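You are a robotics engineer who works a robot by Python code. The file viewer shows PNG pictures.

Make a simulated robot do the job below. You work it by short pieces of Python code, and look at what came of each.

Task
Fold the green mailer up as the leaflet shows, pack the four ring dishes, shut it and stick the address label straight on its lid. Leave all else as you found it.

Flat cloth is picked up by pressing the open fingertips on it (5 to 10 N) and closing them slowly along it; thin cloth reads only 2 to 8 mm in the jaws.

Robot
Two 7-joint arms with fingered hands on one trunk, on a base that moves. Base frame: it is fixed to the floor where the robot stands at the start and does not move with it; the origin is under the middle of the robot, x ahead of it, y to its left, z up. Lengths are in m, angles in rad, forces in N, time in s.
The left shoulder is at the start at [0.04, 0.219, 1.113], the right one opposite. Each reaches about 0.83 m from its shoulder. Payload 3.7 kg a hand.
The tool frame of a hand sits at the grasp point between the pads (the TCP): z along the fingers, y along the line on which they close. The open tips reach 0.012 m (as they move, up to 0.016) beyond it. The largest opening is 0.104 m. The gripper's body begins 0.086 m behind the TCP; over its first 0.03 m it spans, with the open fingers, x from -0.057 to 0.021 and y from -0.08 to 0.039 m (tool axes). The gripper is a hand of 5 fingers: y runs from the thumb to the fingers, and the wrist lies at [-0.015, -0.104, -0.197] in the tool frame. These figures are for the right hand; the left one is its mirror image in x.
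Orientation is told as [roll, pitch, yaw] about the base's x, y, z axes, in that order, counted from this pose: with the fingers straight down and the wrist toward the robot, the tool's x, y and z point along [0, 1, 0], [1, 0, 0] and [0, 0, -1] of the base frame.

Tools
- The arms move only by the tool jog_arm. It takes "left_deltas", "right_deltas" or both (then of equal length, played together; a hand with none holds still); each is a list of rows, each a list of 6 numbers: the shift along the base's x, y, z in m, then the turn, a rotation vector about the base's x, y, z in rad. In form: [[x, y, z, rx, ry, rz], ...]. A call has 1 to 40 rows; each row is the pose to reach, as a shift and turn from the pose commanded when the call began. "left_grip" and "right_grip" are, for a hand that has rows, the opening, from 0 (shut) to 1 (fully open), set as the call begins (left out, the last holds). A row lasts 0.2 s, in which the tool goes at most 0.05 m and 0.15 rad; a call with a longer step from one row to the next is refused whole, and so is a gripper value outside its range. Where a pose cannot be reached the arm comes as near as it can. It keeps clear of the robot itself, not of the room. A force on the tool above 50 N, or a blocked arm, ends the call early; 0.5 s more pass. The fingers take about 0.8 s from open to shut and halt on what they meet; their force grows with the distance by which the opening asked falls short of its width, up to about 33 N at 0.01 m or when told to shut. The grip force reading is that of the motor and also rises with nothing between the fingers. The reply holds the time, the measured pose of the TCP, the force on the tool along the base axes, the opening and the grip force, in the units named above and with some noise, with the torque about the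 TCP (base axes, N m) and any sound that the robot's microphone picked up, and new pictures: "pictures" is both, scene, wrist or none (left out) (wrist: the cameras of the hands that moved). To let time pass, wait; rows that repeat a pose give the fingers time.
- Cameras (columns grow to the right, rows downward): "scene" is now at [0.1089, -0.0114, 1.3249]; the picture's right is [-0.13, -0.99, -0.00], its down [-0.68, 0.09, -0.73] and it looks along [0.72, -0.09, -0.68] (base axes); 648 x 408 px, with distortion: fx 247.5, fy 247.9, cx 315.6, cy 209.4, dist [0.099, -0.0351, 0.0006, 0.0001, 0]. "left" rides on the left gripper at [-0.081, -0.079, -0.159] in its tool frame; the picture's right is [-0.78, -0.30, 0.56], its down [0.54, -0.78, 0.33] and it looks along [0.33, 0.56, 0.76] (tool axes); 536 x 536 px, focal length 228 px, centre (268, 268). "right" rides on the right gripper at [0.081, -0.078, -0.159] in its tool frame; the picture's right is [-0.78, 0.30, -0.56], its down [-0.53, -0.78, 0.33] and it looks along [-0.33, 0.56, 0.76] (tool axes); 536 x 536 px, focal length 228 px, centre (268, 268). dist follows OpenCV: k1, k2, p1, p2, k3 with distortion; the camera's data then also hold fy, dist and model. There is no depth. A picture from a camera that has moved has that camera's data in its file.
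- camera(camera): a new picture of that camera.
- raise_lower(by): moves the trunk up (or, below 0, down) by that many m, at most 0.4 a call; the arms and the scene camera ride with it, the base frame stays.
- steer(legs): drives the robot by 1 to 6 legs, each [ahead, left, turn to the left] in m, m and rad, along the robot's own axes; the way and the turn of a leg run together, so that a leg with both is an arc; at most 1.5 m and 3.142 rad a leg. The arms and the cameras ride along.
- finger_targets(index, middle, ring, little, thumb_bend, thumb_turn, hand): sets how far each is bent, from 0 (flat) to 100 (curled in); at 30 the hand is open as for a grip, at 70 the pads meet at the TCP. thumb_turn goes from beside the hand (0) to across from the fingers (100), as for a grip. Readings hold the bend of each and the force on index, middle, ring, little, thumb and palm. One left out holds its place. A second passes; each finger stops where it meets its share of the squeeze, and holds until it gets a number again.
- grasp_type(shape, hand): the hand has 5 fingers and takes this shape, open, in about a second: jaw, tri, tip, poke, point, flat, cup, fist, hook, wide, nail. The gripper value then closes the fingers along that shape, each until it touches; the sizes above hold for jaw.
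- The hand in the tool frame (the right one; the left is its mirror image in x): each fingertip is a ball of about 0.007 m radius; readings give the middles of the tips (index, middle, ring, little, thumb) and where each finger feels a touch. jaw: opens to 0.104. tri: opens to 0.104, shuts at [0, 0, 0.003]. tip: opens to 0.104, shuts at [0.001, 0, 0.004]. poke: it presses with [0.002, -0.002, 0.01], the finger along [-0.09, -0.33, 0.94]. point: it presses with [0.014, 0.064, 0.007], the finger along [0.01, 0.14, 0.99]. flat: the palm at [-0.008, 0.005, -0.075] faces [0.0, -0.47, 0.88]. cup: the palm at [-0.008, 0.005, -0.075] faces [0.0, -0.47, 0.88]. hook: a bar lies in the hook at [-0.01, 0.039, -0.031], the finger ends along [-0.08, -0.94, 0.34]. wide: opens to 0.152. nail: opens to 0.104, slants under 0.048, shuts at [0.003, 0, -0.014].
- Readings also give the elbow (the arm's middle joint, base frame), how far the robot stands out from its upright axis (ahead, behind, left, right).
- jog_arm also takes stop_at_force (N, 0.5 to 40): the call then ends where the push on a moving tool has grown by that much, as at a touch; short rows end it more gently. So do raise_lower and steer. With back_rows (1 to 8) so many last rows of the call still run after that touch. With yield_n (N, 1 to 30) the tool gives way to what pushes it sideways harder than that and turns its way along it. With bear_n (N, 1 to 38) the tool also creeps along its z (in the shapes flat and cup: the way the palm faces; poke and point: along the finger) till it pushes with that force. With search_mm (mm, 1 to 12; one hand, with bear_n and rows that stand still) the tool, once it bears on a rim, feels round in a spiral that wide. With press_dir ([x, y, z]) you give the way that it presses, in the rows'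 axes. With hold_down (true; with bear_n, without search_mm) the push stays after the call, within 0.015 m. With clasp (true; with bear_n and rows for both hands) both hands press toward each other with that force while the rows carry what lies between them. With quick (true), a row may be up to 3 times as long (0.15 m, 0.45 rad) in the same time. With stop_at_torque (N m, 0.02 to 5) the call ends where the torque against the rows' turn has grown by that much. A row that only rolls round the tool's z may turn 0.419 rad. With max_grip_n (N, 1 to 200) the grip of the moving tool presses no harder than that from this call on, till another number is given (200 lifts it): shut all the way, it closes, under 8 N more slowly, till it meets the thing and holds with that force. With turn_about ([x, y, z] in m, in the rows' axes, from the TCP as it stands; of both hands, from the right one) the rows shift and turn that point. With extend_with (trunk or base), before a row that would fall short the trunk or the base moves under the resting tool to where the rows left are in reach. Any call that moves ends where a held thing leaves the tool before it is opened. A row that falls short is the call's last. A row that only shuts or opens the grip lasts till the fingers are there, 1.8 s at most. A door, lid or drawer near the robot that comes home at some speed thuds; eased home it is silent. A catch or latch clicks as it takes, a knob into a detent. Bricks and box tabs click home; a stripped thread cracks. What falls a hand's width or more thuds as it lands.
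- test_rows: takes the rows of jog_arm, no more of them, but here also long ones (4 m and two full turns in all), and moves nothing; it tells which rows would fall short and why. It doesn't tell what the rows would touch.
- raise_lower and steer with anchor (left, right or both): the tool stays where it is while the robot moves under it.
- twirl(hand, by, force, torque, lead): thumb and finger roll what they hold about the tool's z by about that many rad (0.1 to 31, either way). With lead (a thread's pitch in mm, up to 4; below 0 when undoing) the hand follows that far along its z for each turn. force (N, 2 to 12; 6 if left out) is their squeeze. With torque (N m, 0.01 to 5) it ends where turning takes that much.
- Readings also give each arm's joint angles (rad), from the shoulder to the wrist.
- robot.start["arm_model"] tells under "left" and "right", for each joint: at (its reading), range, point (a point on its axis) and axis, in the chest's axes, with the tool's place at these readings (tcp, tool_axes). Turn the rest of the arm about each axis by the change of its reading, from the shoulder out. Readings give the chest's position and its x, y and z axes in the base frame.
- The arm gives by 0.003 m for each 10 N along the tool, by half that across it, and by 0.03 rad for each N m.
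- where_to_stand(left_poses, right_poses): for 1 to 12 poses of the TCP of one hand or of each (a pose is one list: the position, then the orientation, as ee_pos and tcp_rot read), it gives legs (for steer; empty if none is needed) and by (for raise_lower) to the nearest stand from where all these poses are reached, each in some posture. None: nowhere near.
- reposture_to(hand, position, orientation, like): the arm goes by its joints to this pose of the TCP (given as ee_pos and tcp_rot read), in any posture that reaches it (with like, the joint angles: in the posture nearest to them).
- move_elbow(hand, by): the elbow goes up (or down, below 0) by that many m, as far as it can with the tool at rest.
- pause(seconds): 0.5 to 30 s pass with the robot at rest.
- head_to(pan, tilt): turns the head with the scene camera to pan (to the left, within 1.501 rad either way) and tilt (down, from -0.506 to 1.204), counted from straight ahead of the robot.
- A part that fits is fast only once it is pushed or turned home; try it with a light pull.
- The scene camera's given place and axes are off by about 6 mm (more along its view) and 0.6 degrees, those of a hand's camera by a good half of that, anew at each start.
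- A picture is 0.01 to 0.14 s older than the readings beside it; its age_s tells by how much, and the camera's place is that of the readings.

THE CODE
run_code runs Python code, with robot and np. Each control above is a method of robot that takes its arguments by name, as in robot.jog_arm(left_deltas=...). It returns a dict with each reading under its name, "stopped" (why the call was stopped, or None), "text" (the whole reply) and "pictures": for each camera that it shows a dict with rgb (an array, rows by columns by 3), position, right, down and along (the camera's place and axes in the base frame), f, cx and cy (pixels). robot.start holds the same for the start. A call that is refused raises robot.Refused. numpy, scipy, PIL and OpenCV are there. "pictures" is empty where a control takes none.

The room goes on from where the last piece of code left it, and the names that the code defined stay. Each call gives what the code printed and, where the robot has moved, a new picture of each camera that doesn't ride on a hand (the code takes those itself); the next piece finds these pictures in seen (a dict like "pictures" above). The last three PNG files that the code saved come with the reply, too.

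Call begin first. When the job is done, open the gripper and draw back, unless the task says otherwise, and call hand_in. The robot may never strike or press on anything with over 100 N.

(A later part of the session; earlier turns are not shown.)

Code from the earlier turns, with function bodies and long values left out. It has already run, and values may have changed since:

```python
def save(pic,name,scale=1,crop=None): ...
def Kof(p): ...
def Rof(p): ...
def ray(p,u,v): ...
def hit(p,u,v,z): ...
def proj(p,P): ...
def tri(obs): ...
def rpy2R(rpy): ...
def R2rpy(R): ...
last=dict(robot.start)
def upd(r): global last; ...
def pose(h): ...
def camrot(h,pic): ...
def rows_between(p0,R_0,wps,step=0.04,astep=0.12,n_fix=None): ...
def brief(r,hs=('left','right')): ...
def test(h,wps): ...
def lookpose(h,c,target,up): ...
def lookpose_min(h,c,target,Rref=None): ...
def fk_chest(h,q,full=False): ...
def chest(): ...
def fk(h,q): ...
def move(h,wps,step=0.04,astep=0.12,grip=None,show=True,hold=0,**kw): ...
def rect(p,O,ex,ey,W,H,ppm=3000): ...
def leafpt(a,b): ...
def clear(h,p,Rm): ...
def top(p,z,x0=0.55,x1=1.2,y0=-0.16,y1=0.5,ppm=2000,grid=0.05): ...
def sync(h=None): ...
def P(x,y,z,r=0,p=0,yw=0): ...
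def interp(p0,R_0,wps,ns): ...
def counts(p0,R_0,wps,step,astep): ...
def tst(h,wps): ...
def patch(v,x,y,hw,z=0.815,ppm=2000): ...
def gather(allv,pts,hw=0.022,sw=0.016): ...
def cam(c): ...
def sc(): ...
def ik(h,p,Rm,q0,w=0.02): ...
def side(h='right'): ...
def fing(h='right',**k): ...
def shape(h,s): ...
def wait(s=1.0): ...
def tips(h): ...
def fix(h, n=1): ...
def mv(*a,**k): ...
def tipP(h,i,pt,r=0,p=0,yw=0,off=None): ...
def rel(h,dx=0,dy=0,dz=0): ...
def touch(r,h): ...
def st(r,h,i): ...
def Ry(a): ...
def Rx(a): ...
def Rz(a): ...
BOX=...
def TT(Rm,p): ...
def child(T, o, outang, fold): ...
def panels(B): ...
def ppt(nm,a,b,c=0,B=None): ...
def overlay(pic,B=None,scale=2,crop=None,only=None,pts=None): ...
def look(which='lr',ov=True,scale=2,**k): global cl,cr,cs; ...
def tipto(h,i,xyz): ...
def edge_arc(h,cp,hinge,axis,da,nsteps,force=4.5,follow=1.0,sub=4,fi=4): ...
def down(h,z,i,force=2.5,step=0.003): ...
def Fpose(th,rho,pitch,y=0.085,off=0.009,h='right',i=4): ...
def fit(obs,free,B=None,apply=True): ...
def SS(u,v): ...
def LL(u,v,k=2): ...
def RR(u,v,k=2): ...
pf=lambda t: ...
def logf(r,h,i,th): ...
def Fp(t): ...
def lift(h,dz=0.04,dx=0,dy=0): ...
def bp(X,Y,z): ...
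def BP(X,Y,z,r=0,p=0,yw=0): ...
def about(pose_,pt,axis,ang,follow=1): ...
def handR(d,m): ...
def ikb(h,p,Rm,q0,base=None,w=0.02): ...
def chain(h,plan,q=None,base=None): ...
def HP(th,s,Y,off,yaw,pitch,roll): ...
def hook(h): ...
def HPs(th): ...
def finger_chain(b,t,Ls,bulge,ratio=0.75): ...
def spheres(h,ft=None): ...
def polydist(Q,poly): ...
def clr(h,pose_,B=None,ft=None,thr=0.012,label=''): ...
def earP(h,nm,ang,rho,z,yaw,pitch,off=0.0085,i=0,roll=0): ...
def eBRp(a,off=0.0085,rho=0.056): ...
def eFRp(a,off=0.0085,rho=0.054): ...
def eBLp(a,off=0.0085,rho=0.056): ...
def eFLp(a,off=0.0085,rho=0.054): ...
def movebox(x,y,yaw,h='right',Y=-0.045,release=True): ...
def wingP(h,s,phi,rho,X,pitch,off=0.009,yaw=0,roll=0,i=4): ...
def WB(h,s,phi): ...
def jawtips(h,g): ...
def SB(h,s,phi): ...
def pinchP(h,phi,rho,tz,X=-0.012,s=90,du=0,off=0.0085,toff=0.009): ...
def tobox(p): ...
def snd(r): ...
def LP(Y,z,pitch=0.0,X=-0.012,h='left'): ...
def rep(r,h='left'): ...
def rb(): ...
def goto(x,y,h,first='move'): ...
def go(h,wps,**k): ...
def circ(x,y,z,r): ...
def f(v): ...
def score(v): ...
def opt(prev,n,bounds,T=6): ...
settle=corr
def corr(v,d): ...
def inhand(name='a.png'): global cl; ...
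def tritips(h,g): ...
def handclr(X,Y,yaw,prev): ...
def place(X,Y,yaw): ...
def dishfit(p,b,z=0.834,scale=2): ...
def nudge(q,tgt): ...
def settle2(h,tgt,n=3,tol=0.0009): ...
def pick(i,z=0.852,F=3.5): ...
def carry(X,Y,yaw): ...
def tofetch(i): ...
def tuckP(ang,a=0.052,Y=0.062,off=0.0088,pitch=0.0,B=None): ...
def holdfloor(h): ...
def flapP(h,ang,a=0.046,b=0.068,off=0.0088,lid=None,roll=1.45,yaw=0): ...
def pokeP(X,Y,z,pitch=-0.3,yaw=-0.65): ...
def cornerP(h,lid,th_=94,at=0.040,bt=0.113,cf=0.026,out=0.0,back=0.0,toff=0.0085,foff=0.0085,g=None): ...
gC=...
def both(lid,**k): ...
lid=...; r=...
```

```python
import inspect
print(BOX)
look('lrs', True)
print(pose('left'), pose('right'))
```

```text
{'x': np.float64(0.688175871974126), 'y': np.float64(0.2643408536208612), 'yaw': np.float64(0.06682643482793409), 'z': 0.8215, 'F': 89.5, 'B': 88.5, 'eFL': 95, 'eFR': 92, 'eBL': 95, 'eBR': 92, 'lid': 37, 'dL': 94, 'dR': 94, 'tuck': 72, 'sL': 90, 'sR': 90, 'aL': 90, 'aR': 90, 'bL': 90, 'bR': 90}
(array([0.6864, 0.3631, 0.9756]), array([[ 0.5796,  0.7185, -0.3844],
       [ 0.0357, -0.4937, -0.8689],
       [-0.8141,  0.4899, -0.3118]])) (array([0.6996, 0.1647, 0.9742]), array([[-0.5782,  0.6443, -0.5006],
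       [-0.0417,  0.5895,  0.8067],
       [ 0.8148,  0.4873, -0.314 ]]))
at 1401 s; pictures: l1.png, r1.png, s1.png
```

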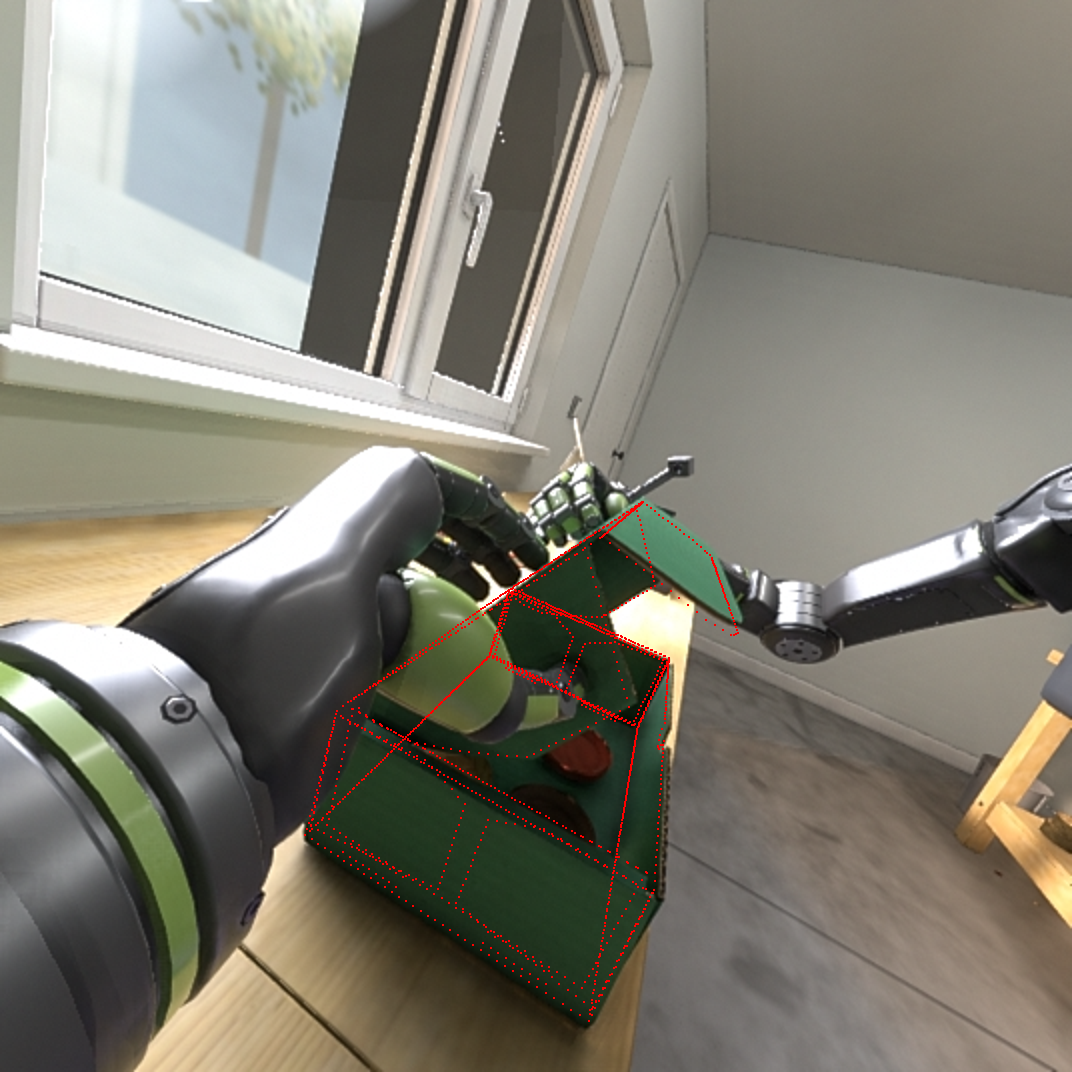

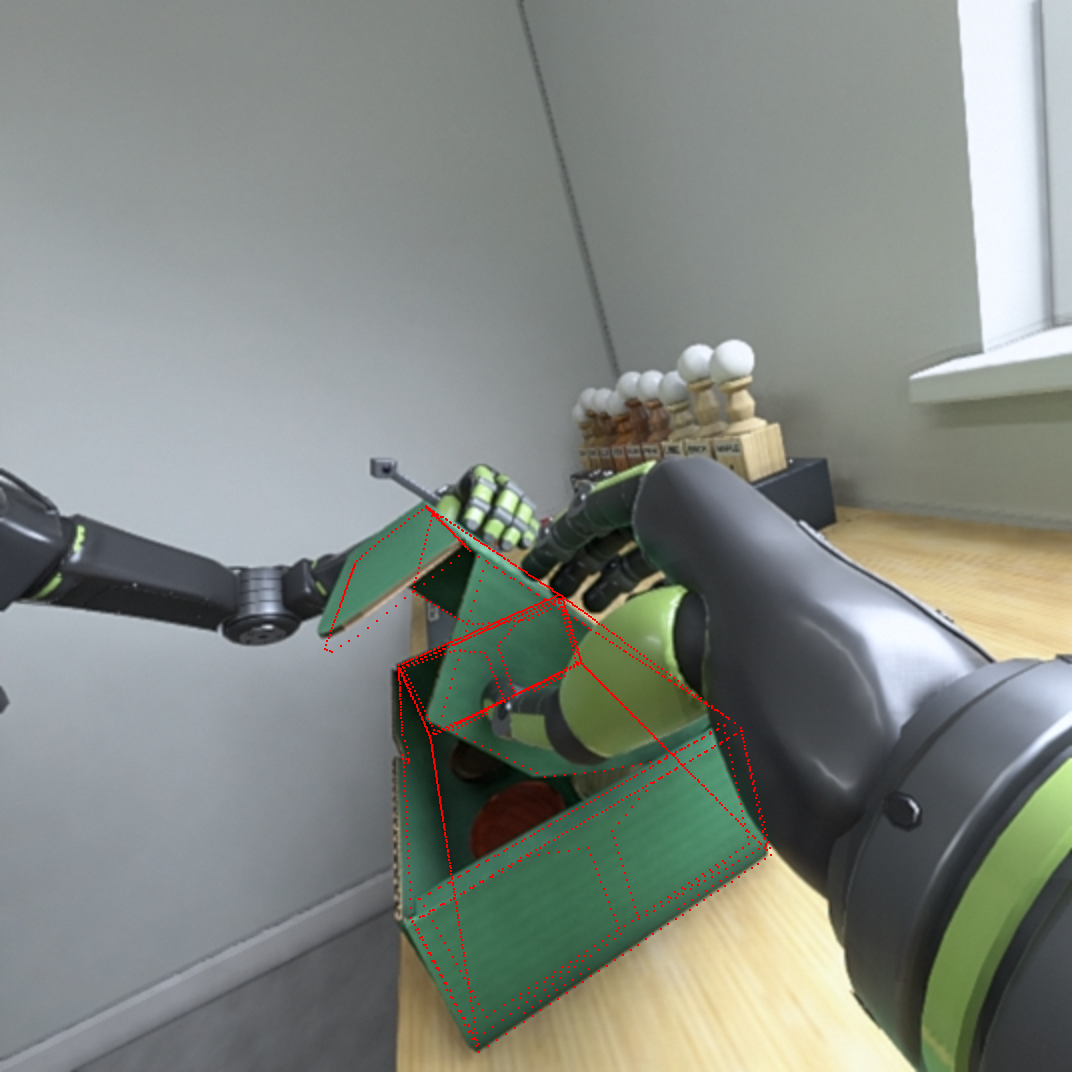

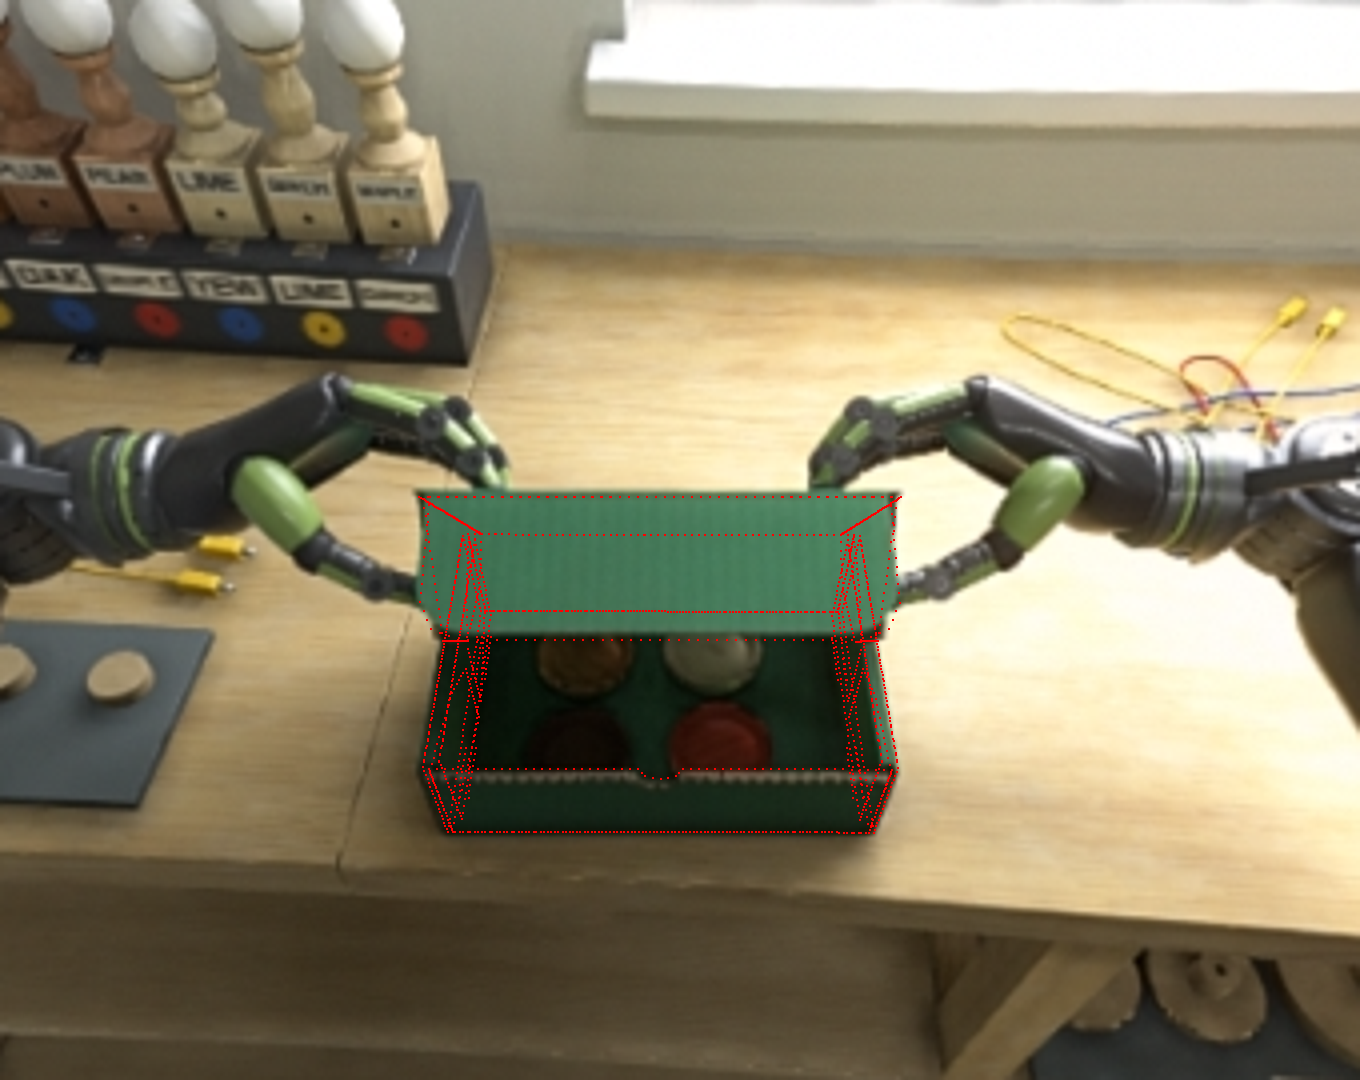

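```python
for lid in (45,52,58,62):
    B=dict(BOX);B['lid']=lid;B['tuck']=70
    print(lid,'tuck tip',np.round(tobox(ppt('tuck',0.067,0,0,B)),4),'thumb',np.round(tobox(ppt('dL',0.04,-0.108,-0.0085,B)),4))
    clr('left',cornerP('left',lid,bt=0.108)[0],B,jawtips('left',0.417),label='L')
r=mv(**both(41,out=-0.0005,back=0.0,bt=0.108),step=0.004,astep=0.04,hold=0)
r=mv(**both(45,out=-0.0005,back=0.0,bt=0.108),step=0.004,astep=0.04,hold=3);BOX['lid']=45
rep(r,'left');rep(r,'right')
look('lrs',True)
```

```text
45 tuck tip [-0.0858 -0.      0.9766] thumb [-0.0248  0.1129  0.9449]
L ['lid-idx3 -0', 'lid-mid3 -0', 'lid-ring3 3', 'dL-th3 0']
52 tuck tip [-0.0946  0.      0.9559] thumb [-0.0302  0.1129  0.9319]
L ['lid-idx3 -0', 'lid-mid3 -0', 'lid-ring3 3', 'dL-th3 0']
58 tuck tip [-0.1    -0.      0.9374] thumb [-0.0335  0.1129  0.9203]
L ['lid-mid3 -0', 'lid-idx3 -0', 'lid-ring3 3', 'dL-th3 0']
62 tuck tip [-0.1026  0.      0.9248] thumb [-0.035   0.1129  0.9124]
L ['lid-idx3 -0', 'lid-mid3 -0', 'lid-ring3 3', 'dL-th3 0', 'sL-th3 9', 'aL-th3 8', 'bL-th3 9']
t=1401.4 stopped=None
 left p=[0.6813 0.3627 0.9701] rpy=[-1.153 -0.57  -0.629] F=[-0.5  1.7  1.9] w=0.0437
 right p=[0.6949 0.164  0.9688] rpy=[ 1.151 -0.563  0.767] F=[ 0.3 -1.9  0.3] w=0.0430
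t=1402.7 stopped=None
 left p=[0.6756 0.3614 0.9644] rpy=[-1.099 -0.62  -0.663] F=[-0.3  1.2  1. ] w=0.0439
 right p=[0.6875 0.1624 0.963 ] rpy=[ 1.094 -0.616  0.801] F=[-0.1 -1.1  0.8] w=0.0429
   f [0.019  0.0784 0.9715] th [-0.0255  0.1118  0.9452] [0.7, 0.0, 0.0, 0.0, 1.4, 0.1] F [0.2 1.6 1. ] w 0.0439
   f [ 0.0156 -0.0829  0.9703] th [-0.0269 -0.1156  0.9447] [0.8, 0.0, 0.0, 0.1, 1.4, 0.0] F [-0.  -1.5  1.5] w 0.0429
at 1403 s; pictures: scene, l1.png, r1.png, s1.png
```

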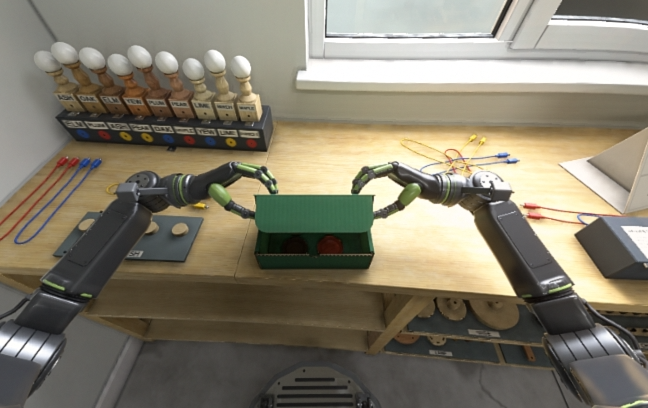

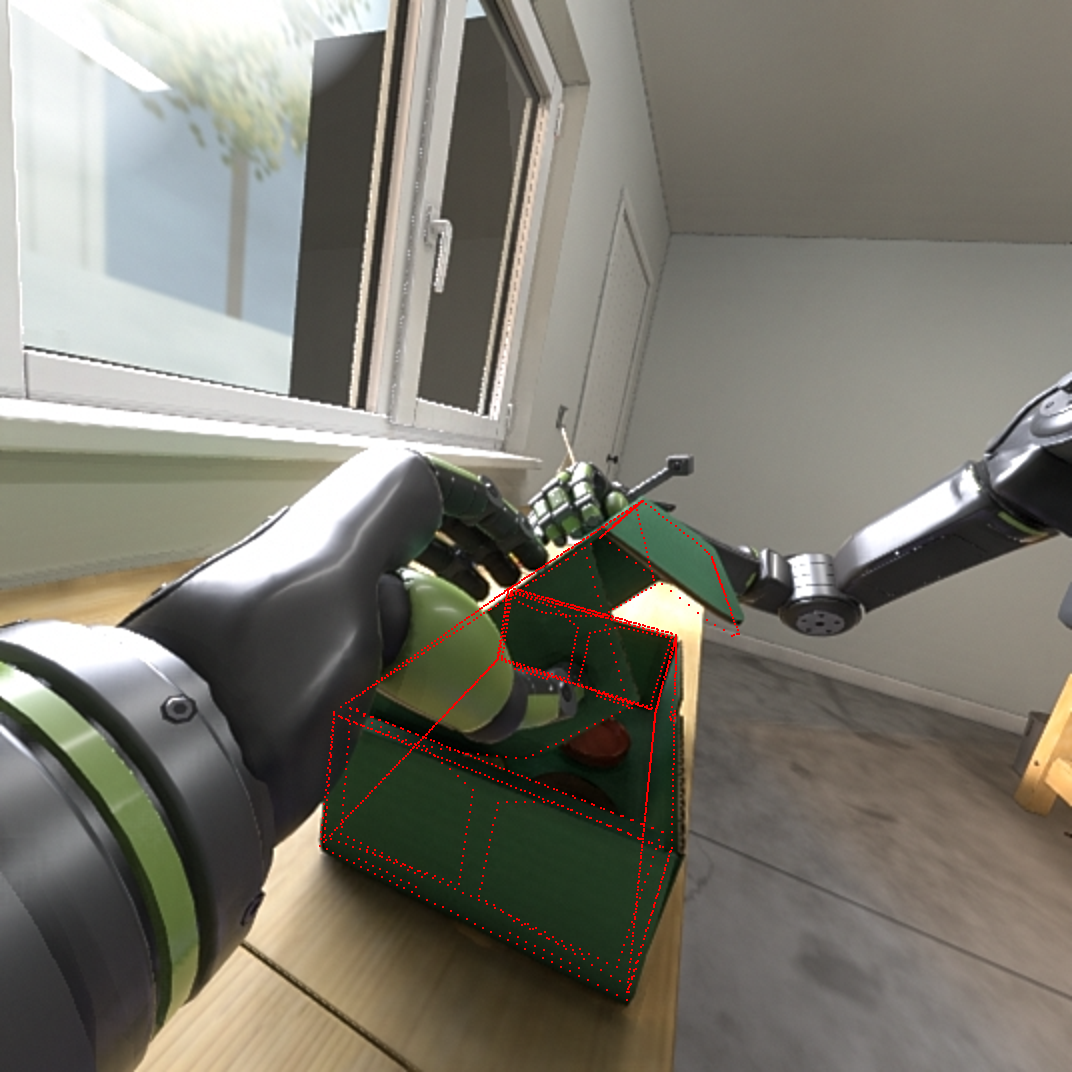

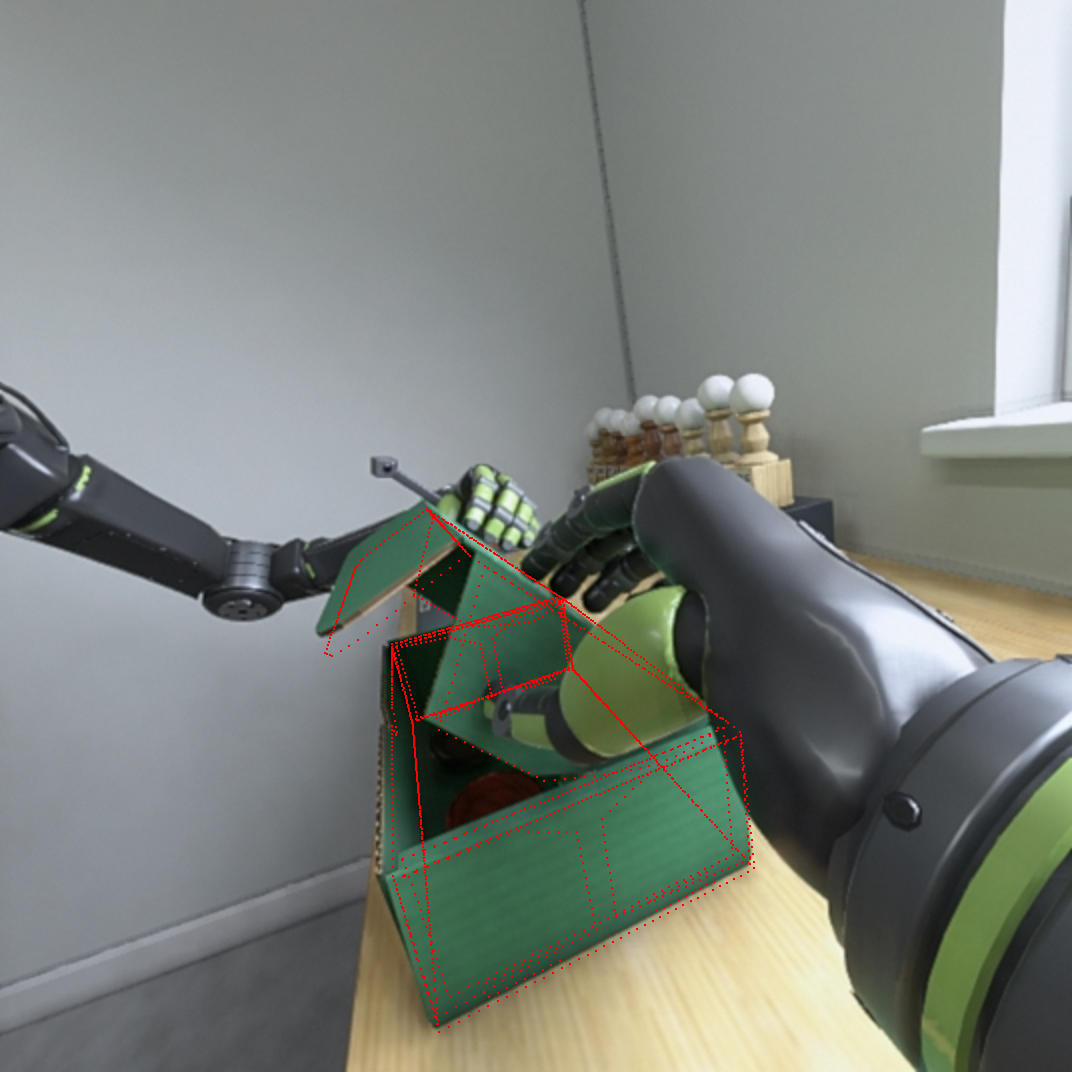

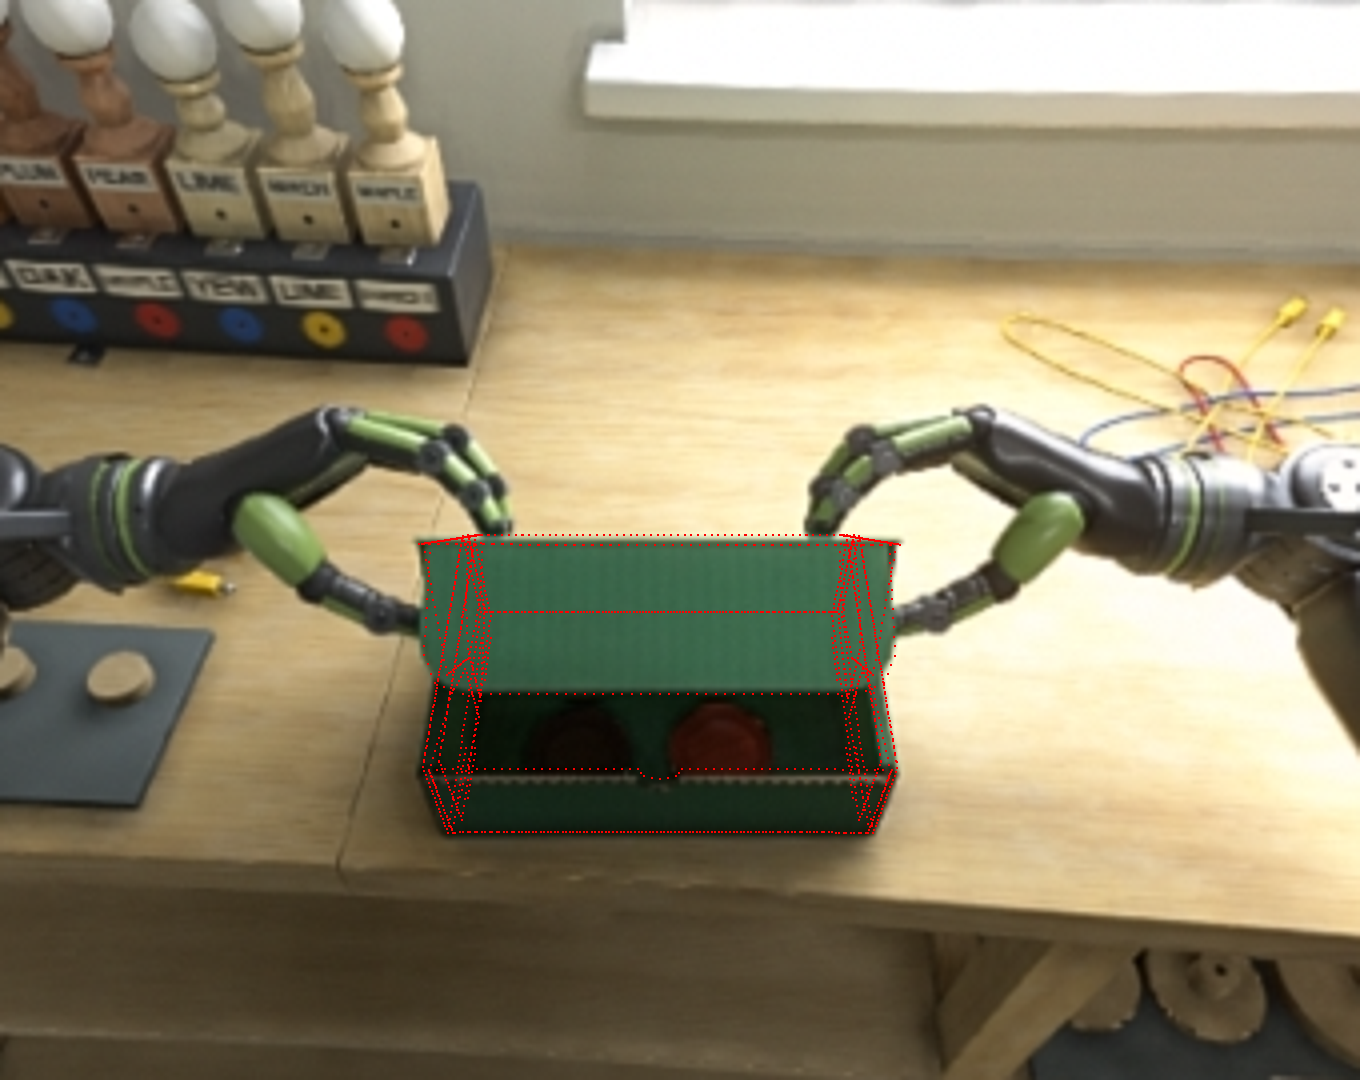

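```python
for lid in (49,53,57,61):
    r=mv(**both(lid,out=-0.0005,back=0.0,bt=0.108),step=0.004,astep=0.04,hold=3);BOX['lid']=lid
    rep(r,'left');rep(r,'right')
    if max(np.linalg.norm(r['left_contact_force']),np.linalg.norm(r['right_contact_force']))>5: break
look('lrs',True)
```

```text
t=1403.8 stopped=None
 left p=[0.671  0.3631 0.9574] rpy=[-1.038 -0.669 -0.695] F=[0.8 0.3 0.8] w=0.0433
 right p=[0.6851 0.1632 0.9571] rpy=[ 1.039 -0.664  0.835] F=[-0.1 -1.   0.4] w=0.0448
   f [0.014  0.0805 0.9662] th [-0.0287  0.1137  0.937 ] [1.1, 0.0, 0.0, 0.0, 1.2, 0.0] F [0.6 1.2 1. ] w 0.0433
   f [ 0.0128 -0.0819  0.9659] th [-0.028  -0.1147  0.9375] [0.8, 0.3, 0.0, 0.0, 1.1, 0.2] F [ 0.3 -1.2  1. ] w 0.0448
t=1405.3 stopped=None
 left p=[0.667  0.3608 0.9516] rpy=[-0.973 -0.718 -0.739] F=[-0.6  1.1  0.2] w=0.0455
 right p=[0.6802 0.163  0.9511] rpy=[ 0.972 -0.713  0.876] F=[ 0.2 -0.8  1. ] w=0.0442
   f [0.0092 0.0784 0.9621] th [-0.0315  0.113   0.9314] [0.5, 0.0, 0.0, 0.1, 1.1, 0.0] F [-0.3  1.7  0.5] w 0.0455
   f [ 0.0072 -0.0818  0.9614] th [-0.0315 -0.1146  0.9303] [1.0, 0.1, 0.0, 0.0, 1.0, 0.0] F [ 0.5 -1.4  1.2] w 0.0442
t=1407.5 stopped=None
 left p=[0.6639 0.3622 0.9445] rpy=[-0.901 -0.766 -0.786] F=[0.1 1.5 1.6] w=0.0418
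 right p=[0.6783 0.1628 0.9434] rpy=[ 0.902 -0.76   0.925] F=[ 0.  -1.1  0.3] w=0.0439
   f [0.0033 0.0816 0.9556] th [-0.0317  0.1129  0.9247] [0.7, 0.6, 0.7, 0.1, 1.1, 0.0] F [0.3 0.9 1.9] w 0.0418
   f [ 0.0045 -0.0818  0.9552] th [-0.0318 -0.1147  0.9215] [0.1, 0.0, 0.0, 0.0, 1.6, 0.0] F [-0.8 -1.4  0.1] w 0.0439
t=1409.0 stopped=None
 left p=[0.6601 0.3604 0.9384] rpy=[-0.827 -0.815 -0.84 ] F=[1.  1.3 0.4] w=0.0410
 right p=[0.6742 0.1633 0.9362] rpy=[ 0.829 -0.8    0.977] F=[ 0.2 -2.9  1. ] w=0.0423
   f [-0.0015  0.0801  0.951 ] th [-0.0341  0.1101  0.9165] [0.4, 0.4, 0.5, 0.0, 1.3, 0.1] F [0.3 0.8 1.2] w 0.041
   f [-0.0004 -0.081   0.9494] th [-0.0342 -0.113   0.915 ] [0.7, 0.0, 0.1, 0.0, 1.4, 0.0] F [ 0.1 -1.6  0.3] w 0.0423
at 1409 s; pictures: scene, l1.png, r1.png, s1.png
```

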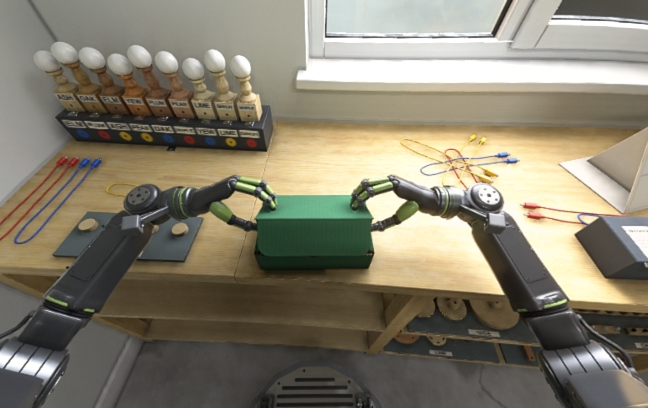

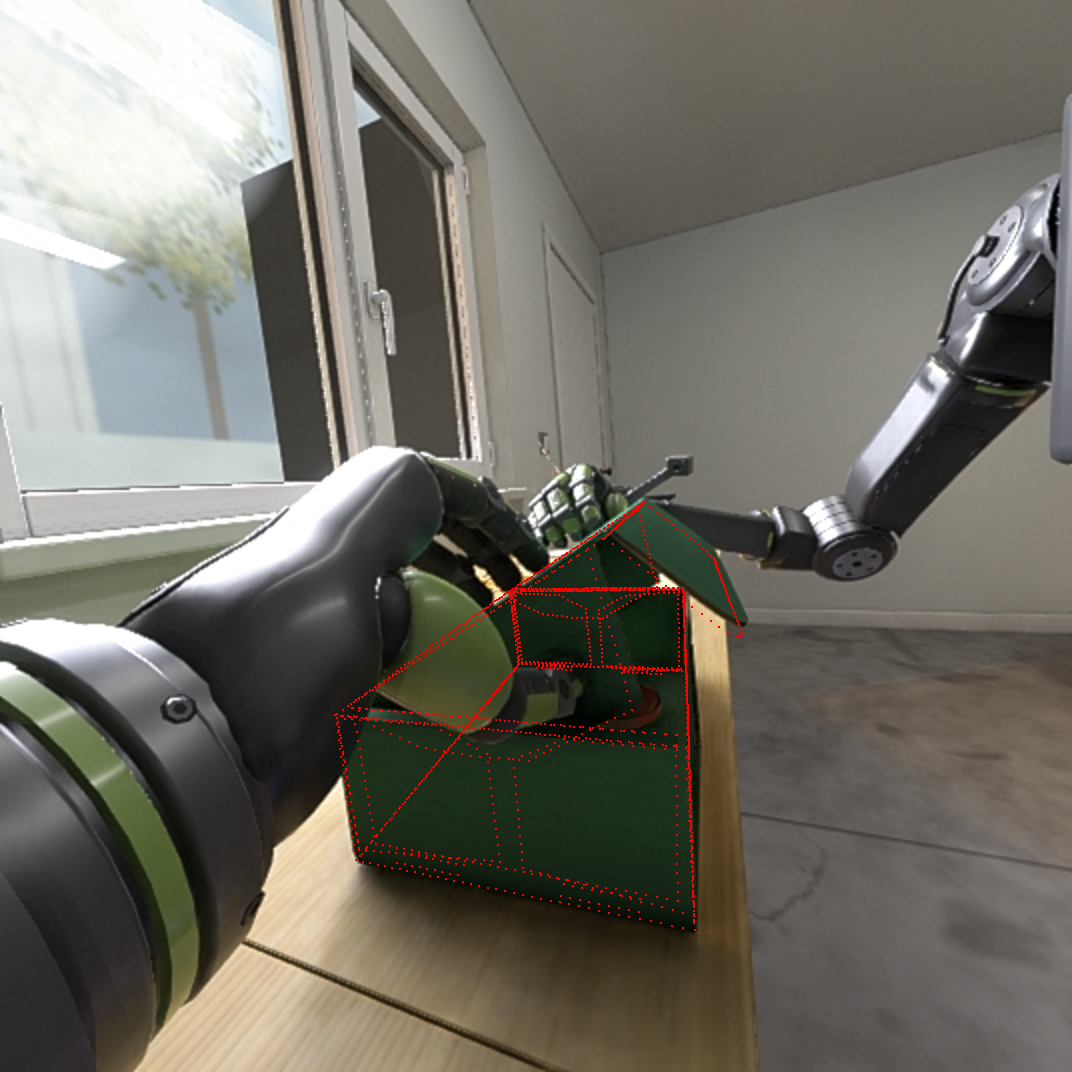

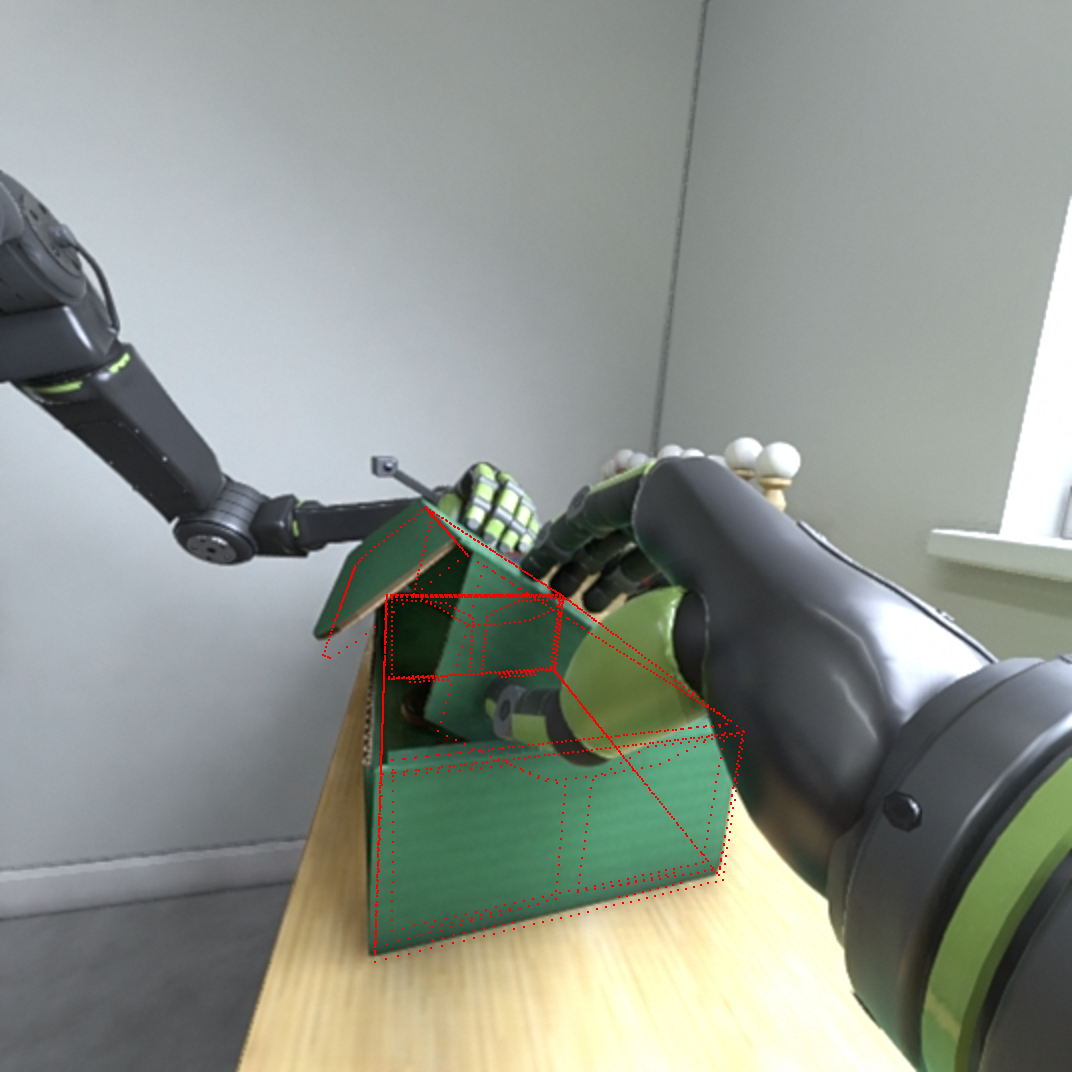

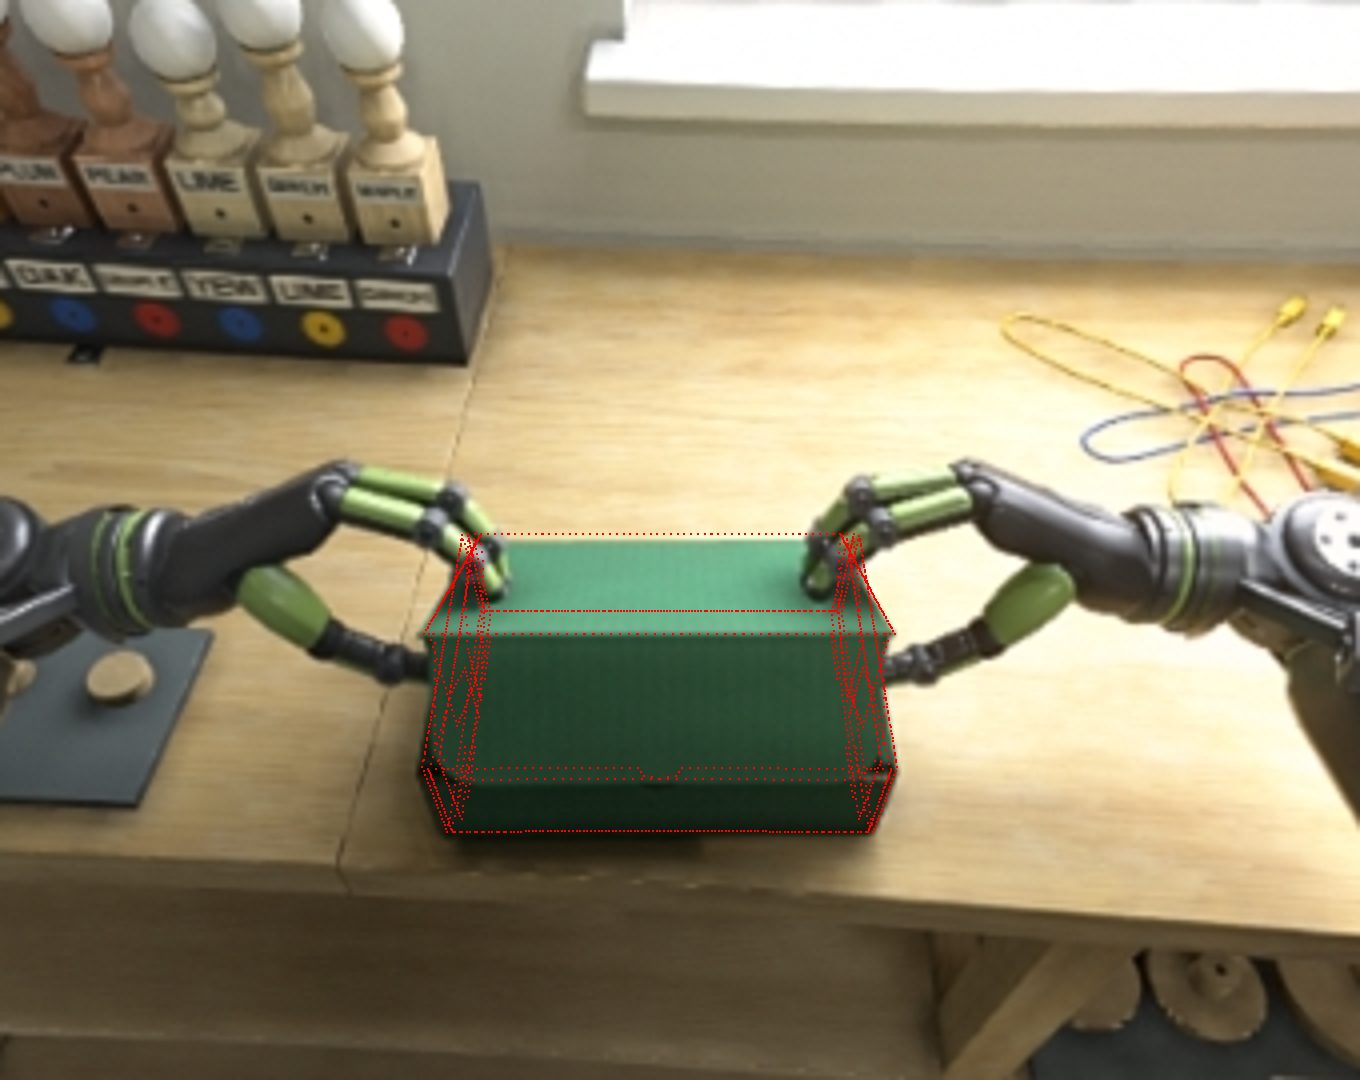

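```python
r=mv(**both(61,out=0.010,back=0.0,bt=0.108),step=0.003,astep=0.04,hold=3);rep(r,'left');rep(r,'right')
r=mv(**both(61,out=0.014,back=0.006,bt=0.108),step=0.002,astep=0.04,hold=3);rep(r,'left');rep(r,'right')
r=mv(**both(61,out=0.016,back=0.014,bt=0.108),step=0.002,astep=0.04,hold=3);rep(r,'left');rep(r,'right')
look('lrs',True)
```

```text
t=1410.5 stopped=None
 left p=[0.6589 0.3715 0.9361] rpy=[-0.829 -0.816 -0.837] F=[0.2 0.1 0.6] w=0.0441
 right p=[0.6744 0.1528 0.9378] rpy=[ 0.821 -0.807  0.981] F=[-1.   0.9  1.8] w=0.0436
   f [-0.0016  0.0899  0.9504] th [-0.0354  0.1217  0.9127] [0.0, 0.0, 0.1, 0.0, 0.0, 0.0] F [ 0.2 -0.2  0.4] w 0.0441
   f [-0.001  -0.0916  0.9512] th [-0.0345 -0.1234  0.9164] [0.4, 0.0, 0.0, 0.1, 0.0, 0.0] F [0.2 0.1 0.2] w 0.0436
t=1412.0 stopped=None
 left p=[0.6607 0.3749 0.9425] rpy=[-0.83  -0.814 -0.838] F=[-0.7  0.3  0. ] w=0.0446
 right p=[0.6786 0.1497 0.9432] rpy=[ 0.821 -0.807  0.981] F=[ 0.6 -0.5  0.5] w=0.0434
   f [0.0004 0.0932 0.9568] th [-0.0334  0.125   0.9192] [0.2, 0.1, 0.0, 0.0, 0.1, 0.1] F [ 0.3 -0.4  0.1] w 0.0446
   f [ 0.003  -0.0949  0.9566] th [-0.0305 -0.1268  0.9218] [0.2, 0.1, 0.0, 0.1, 0.0, 0.0] F [0.  0.3 0. ] w 0.0434
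t=1413.7 stopped=None
 left p=[0.6652 0.3766 0.9498] rpy=[-0.83  -0.814 -0.838] F=[ 0.1  0.7 -0.2] w=0.0446
 right p=[0.6833 0.1486 0.9494] rpy=[ 0.821 -0.807  0.981] F=[ 0.   0.  -0.5] w=0.0434
   f [0.005  0.0946 0.9641] th [-0.0288  0.1264  0.9265] [0.0, 0.0, 0.1, 0.0, 0.0, 0.0] F [-0.2 -0.1 -0. ] w 0.0446
   f [ 0.0076 -0.0963  0.9628] th [-0.0259 -0.1282  0.928 ] [0.0, 0.1, 0.0, 0.0, 0.0, 0.0] F [-0.1 -0.2 -0. ] w 0.0434
at 1414 s; pictures: scene, l1.png, r1.png, s1.png
```

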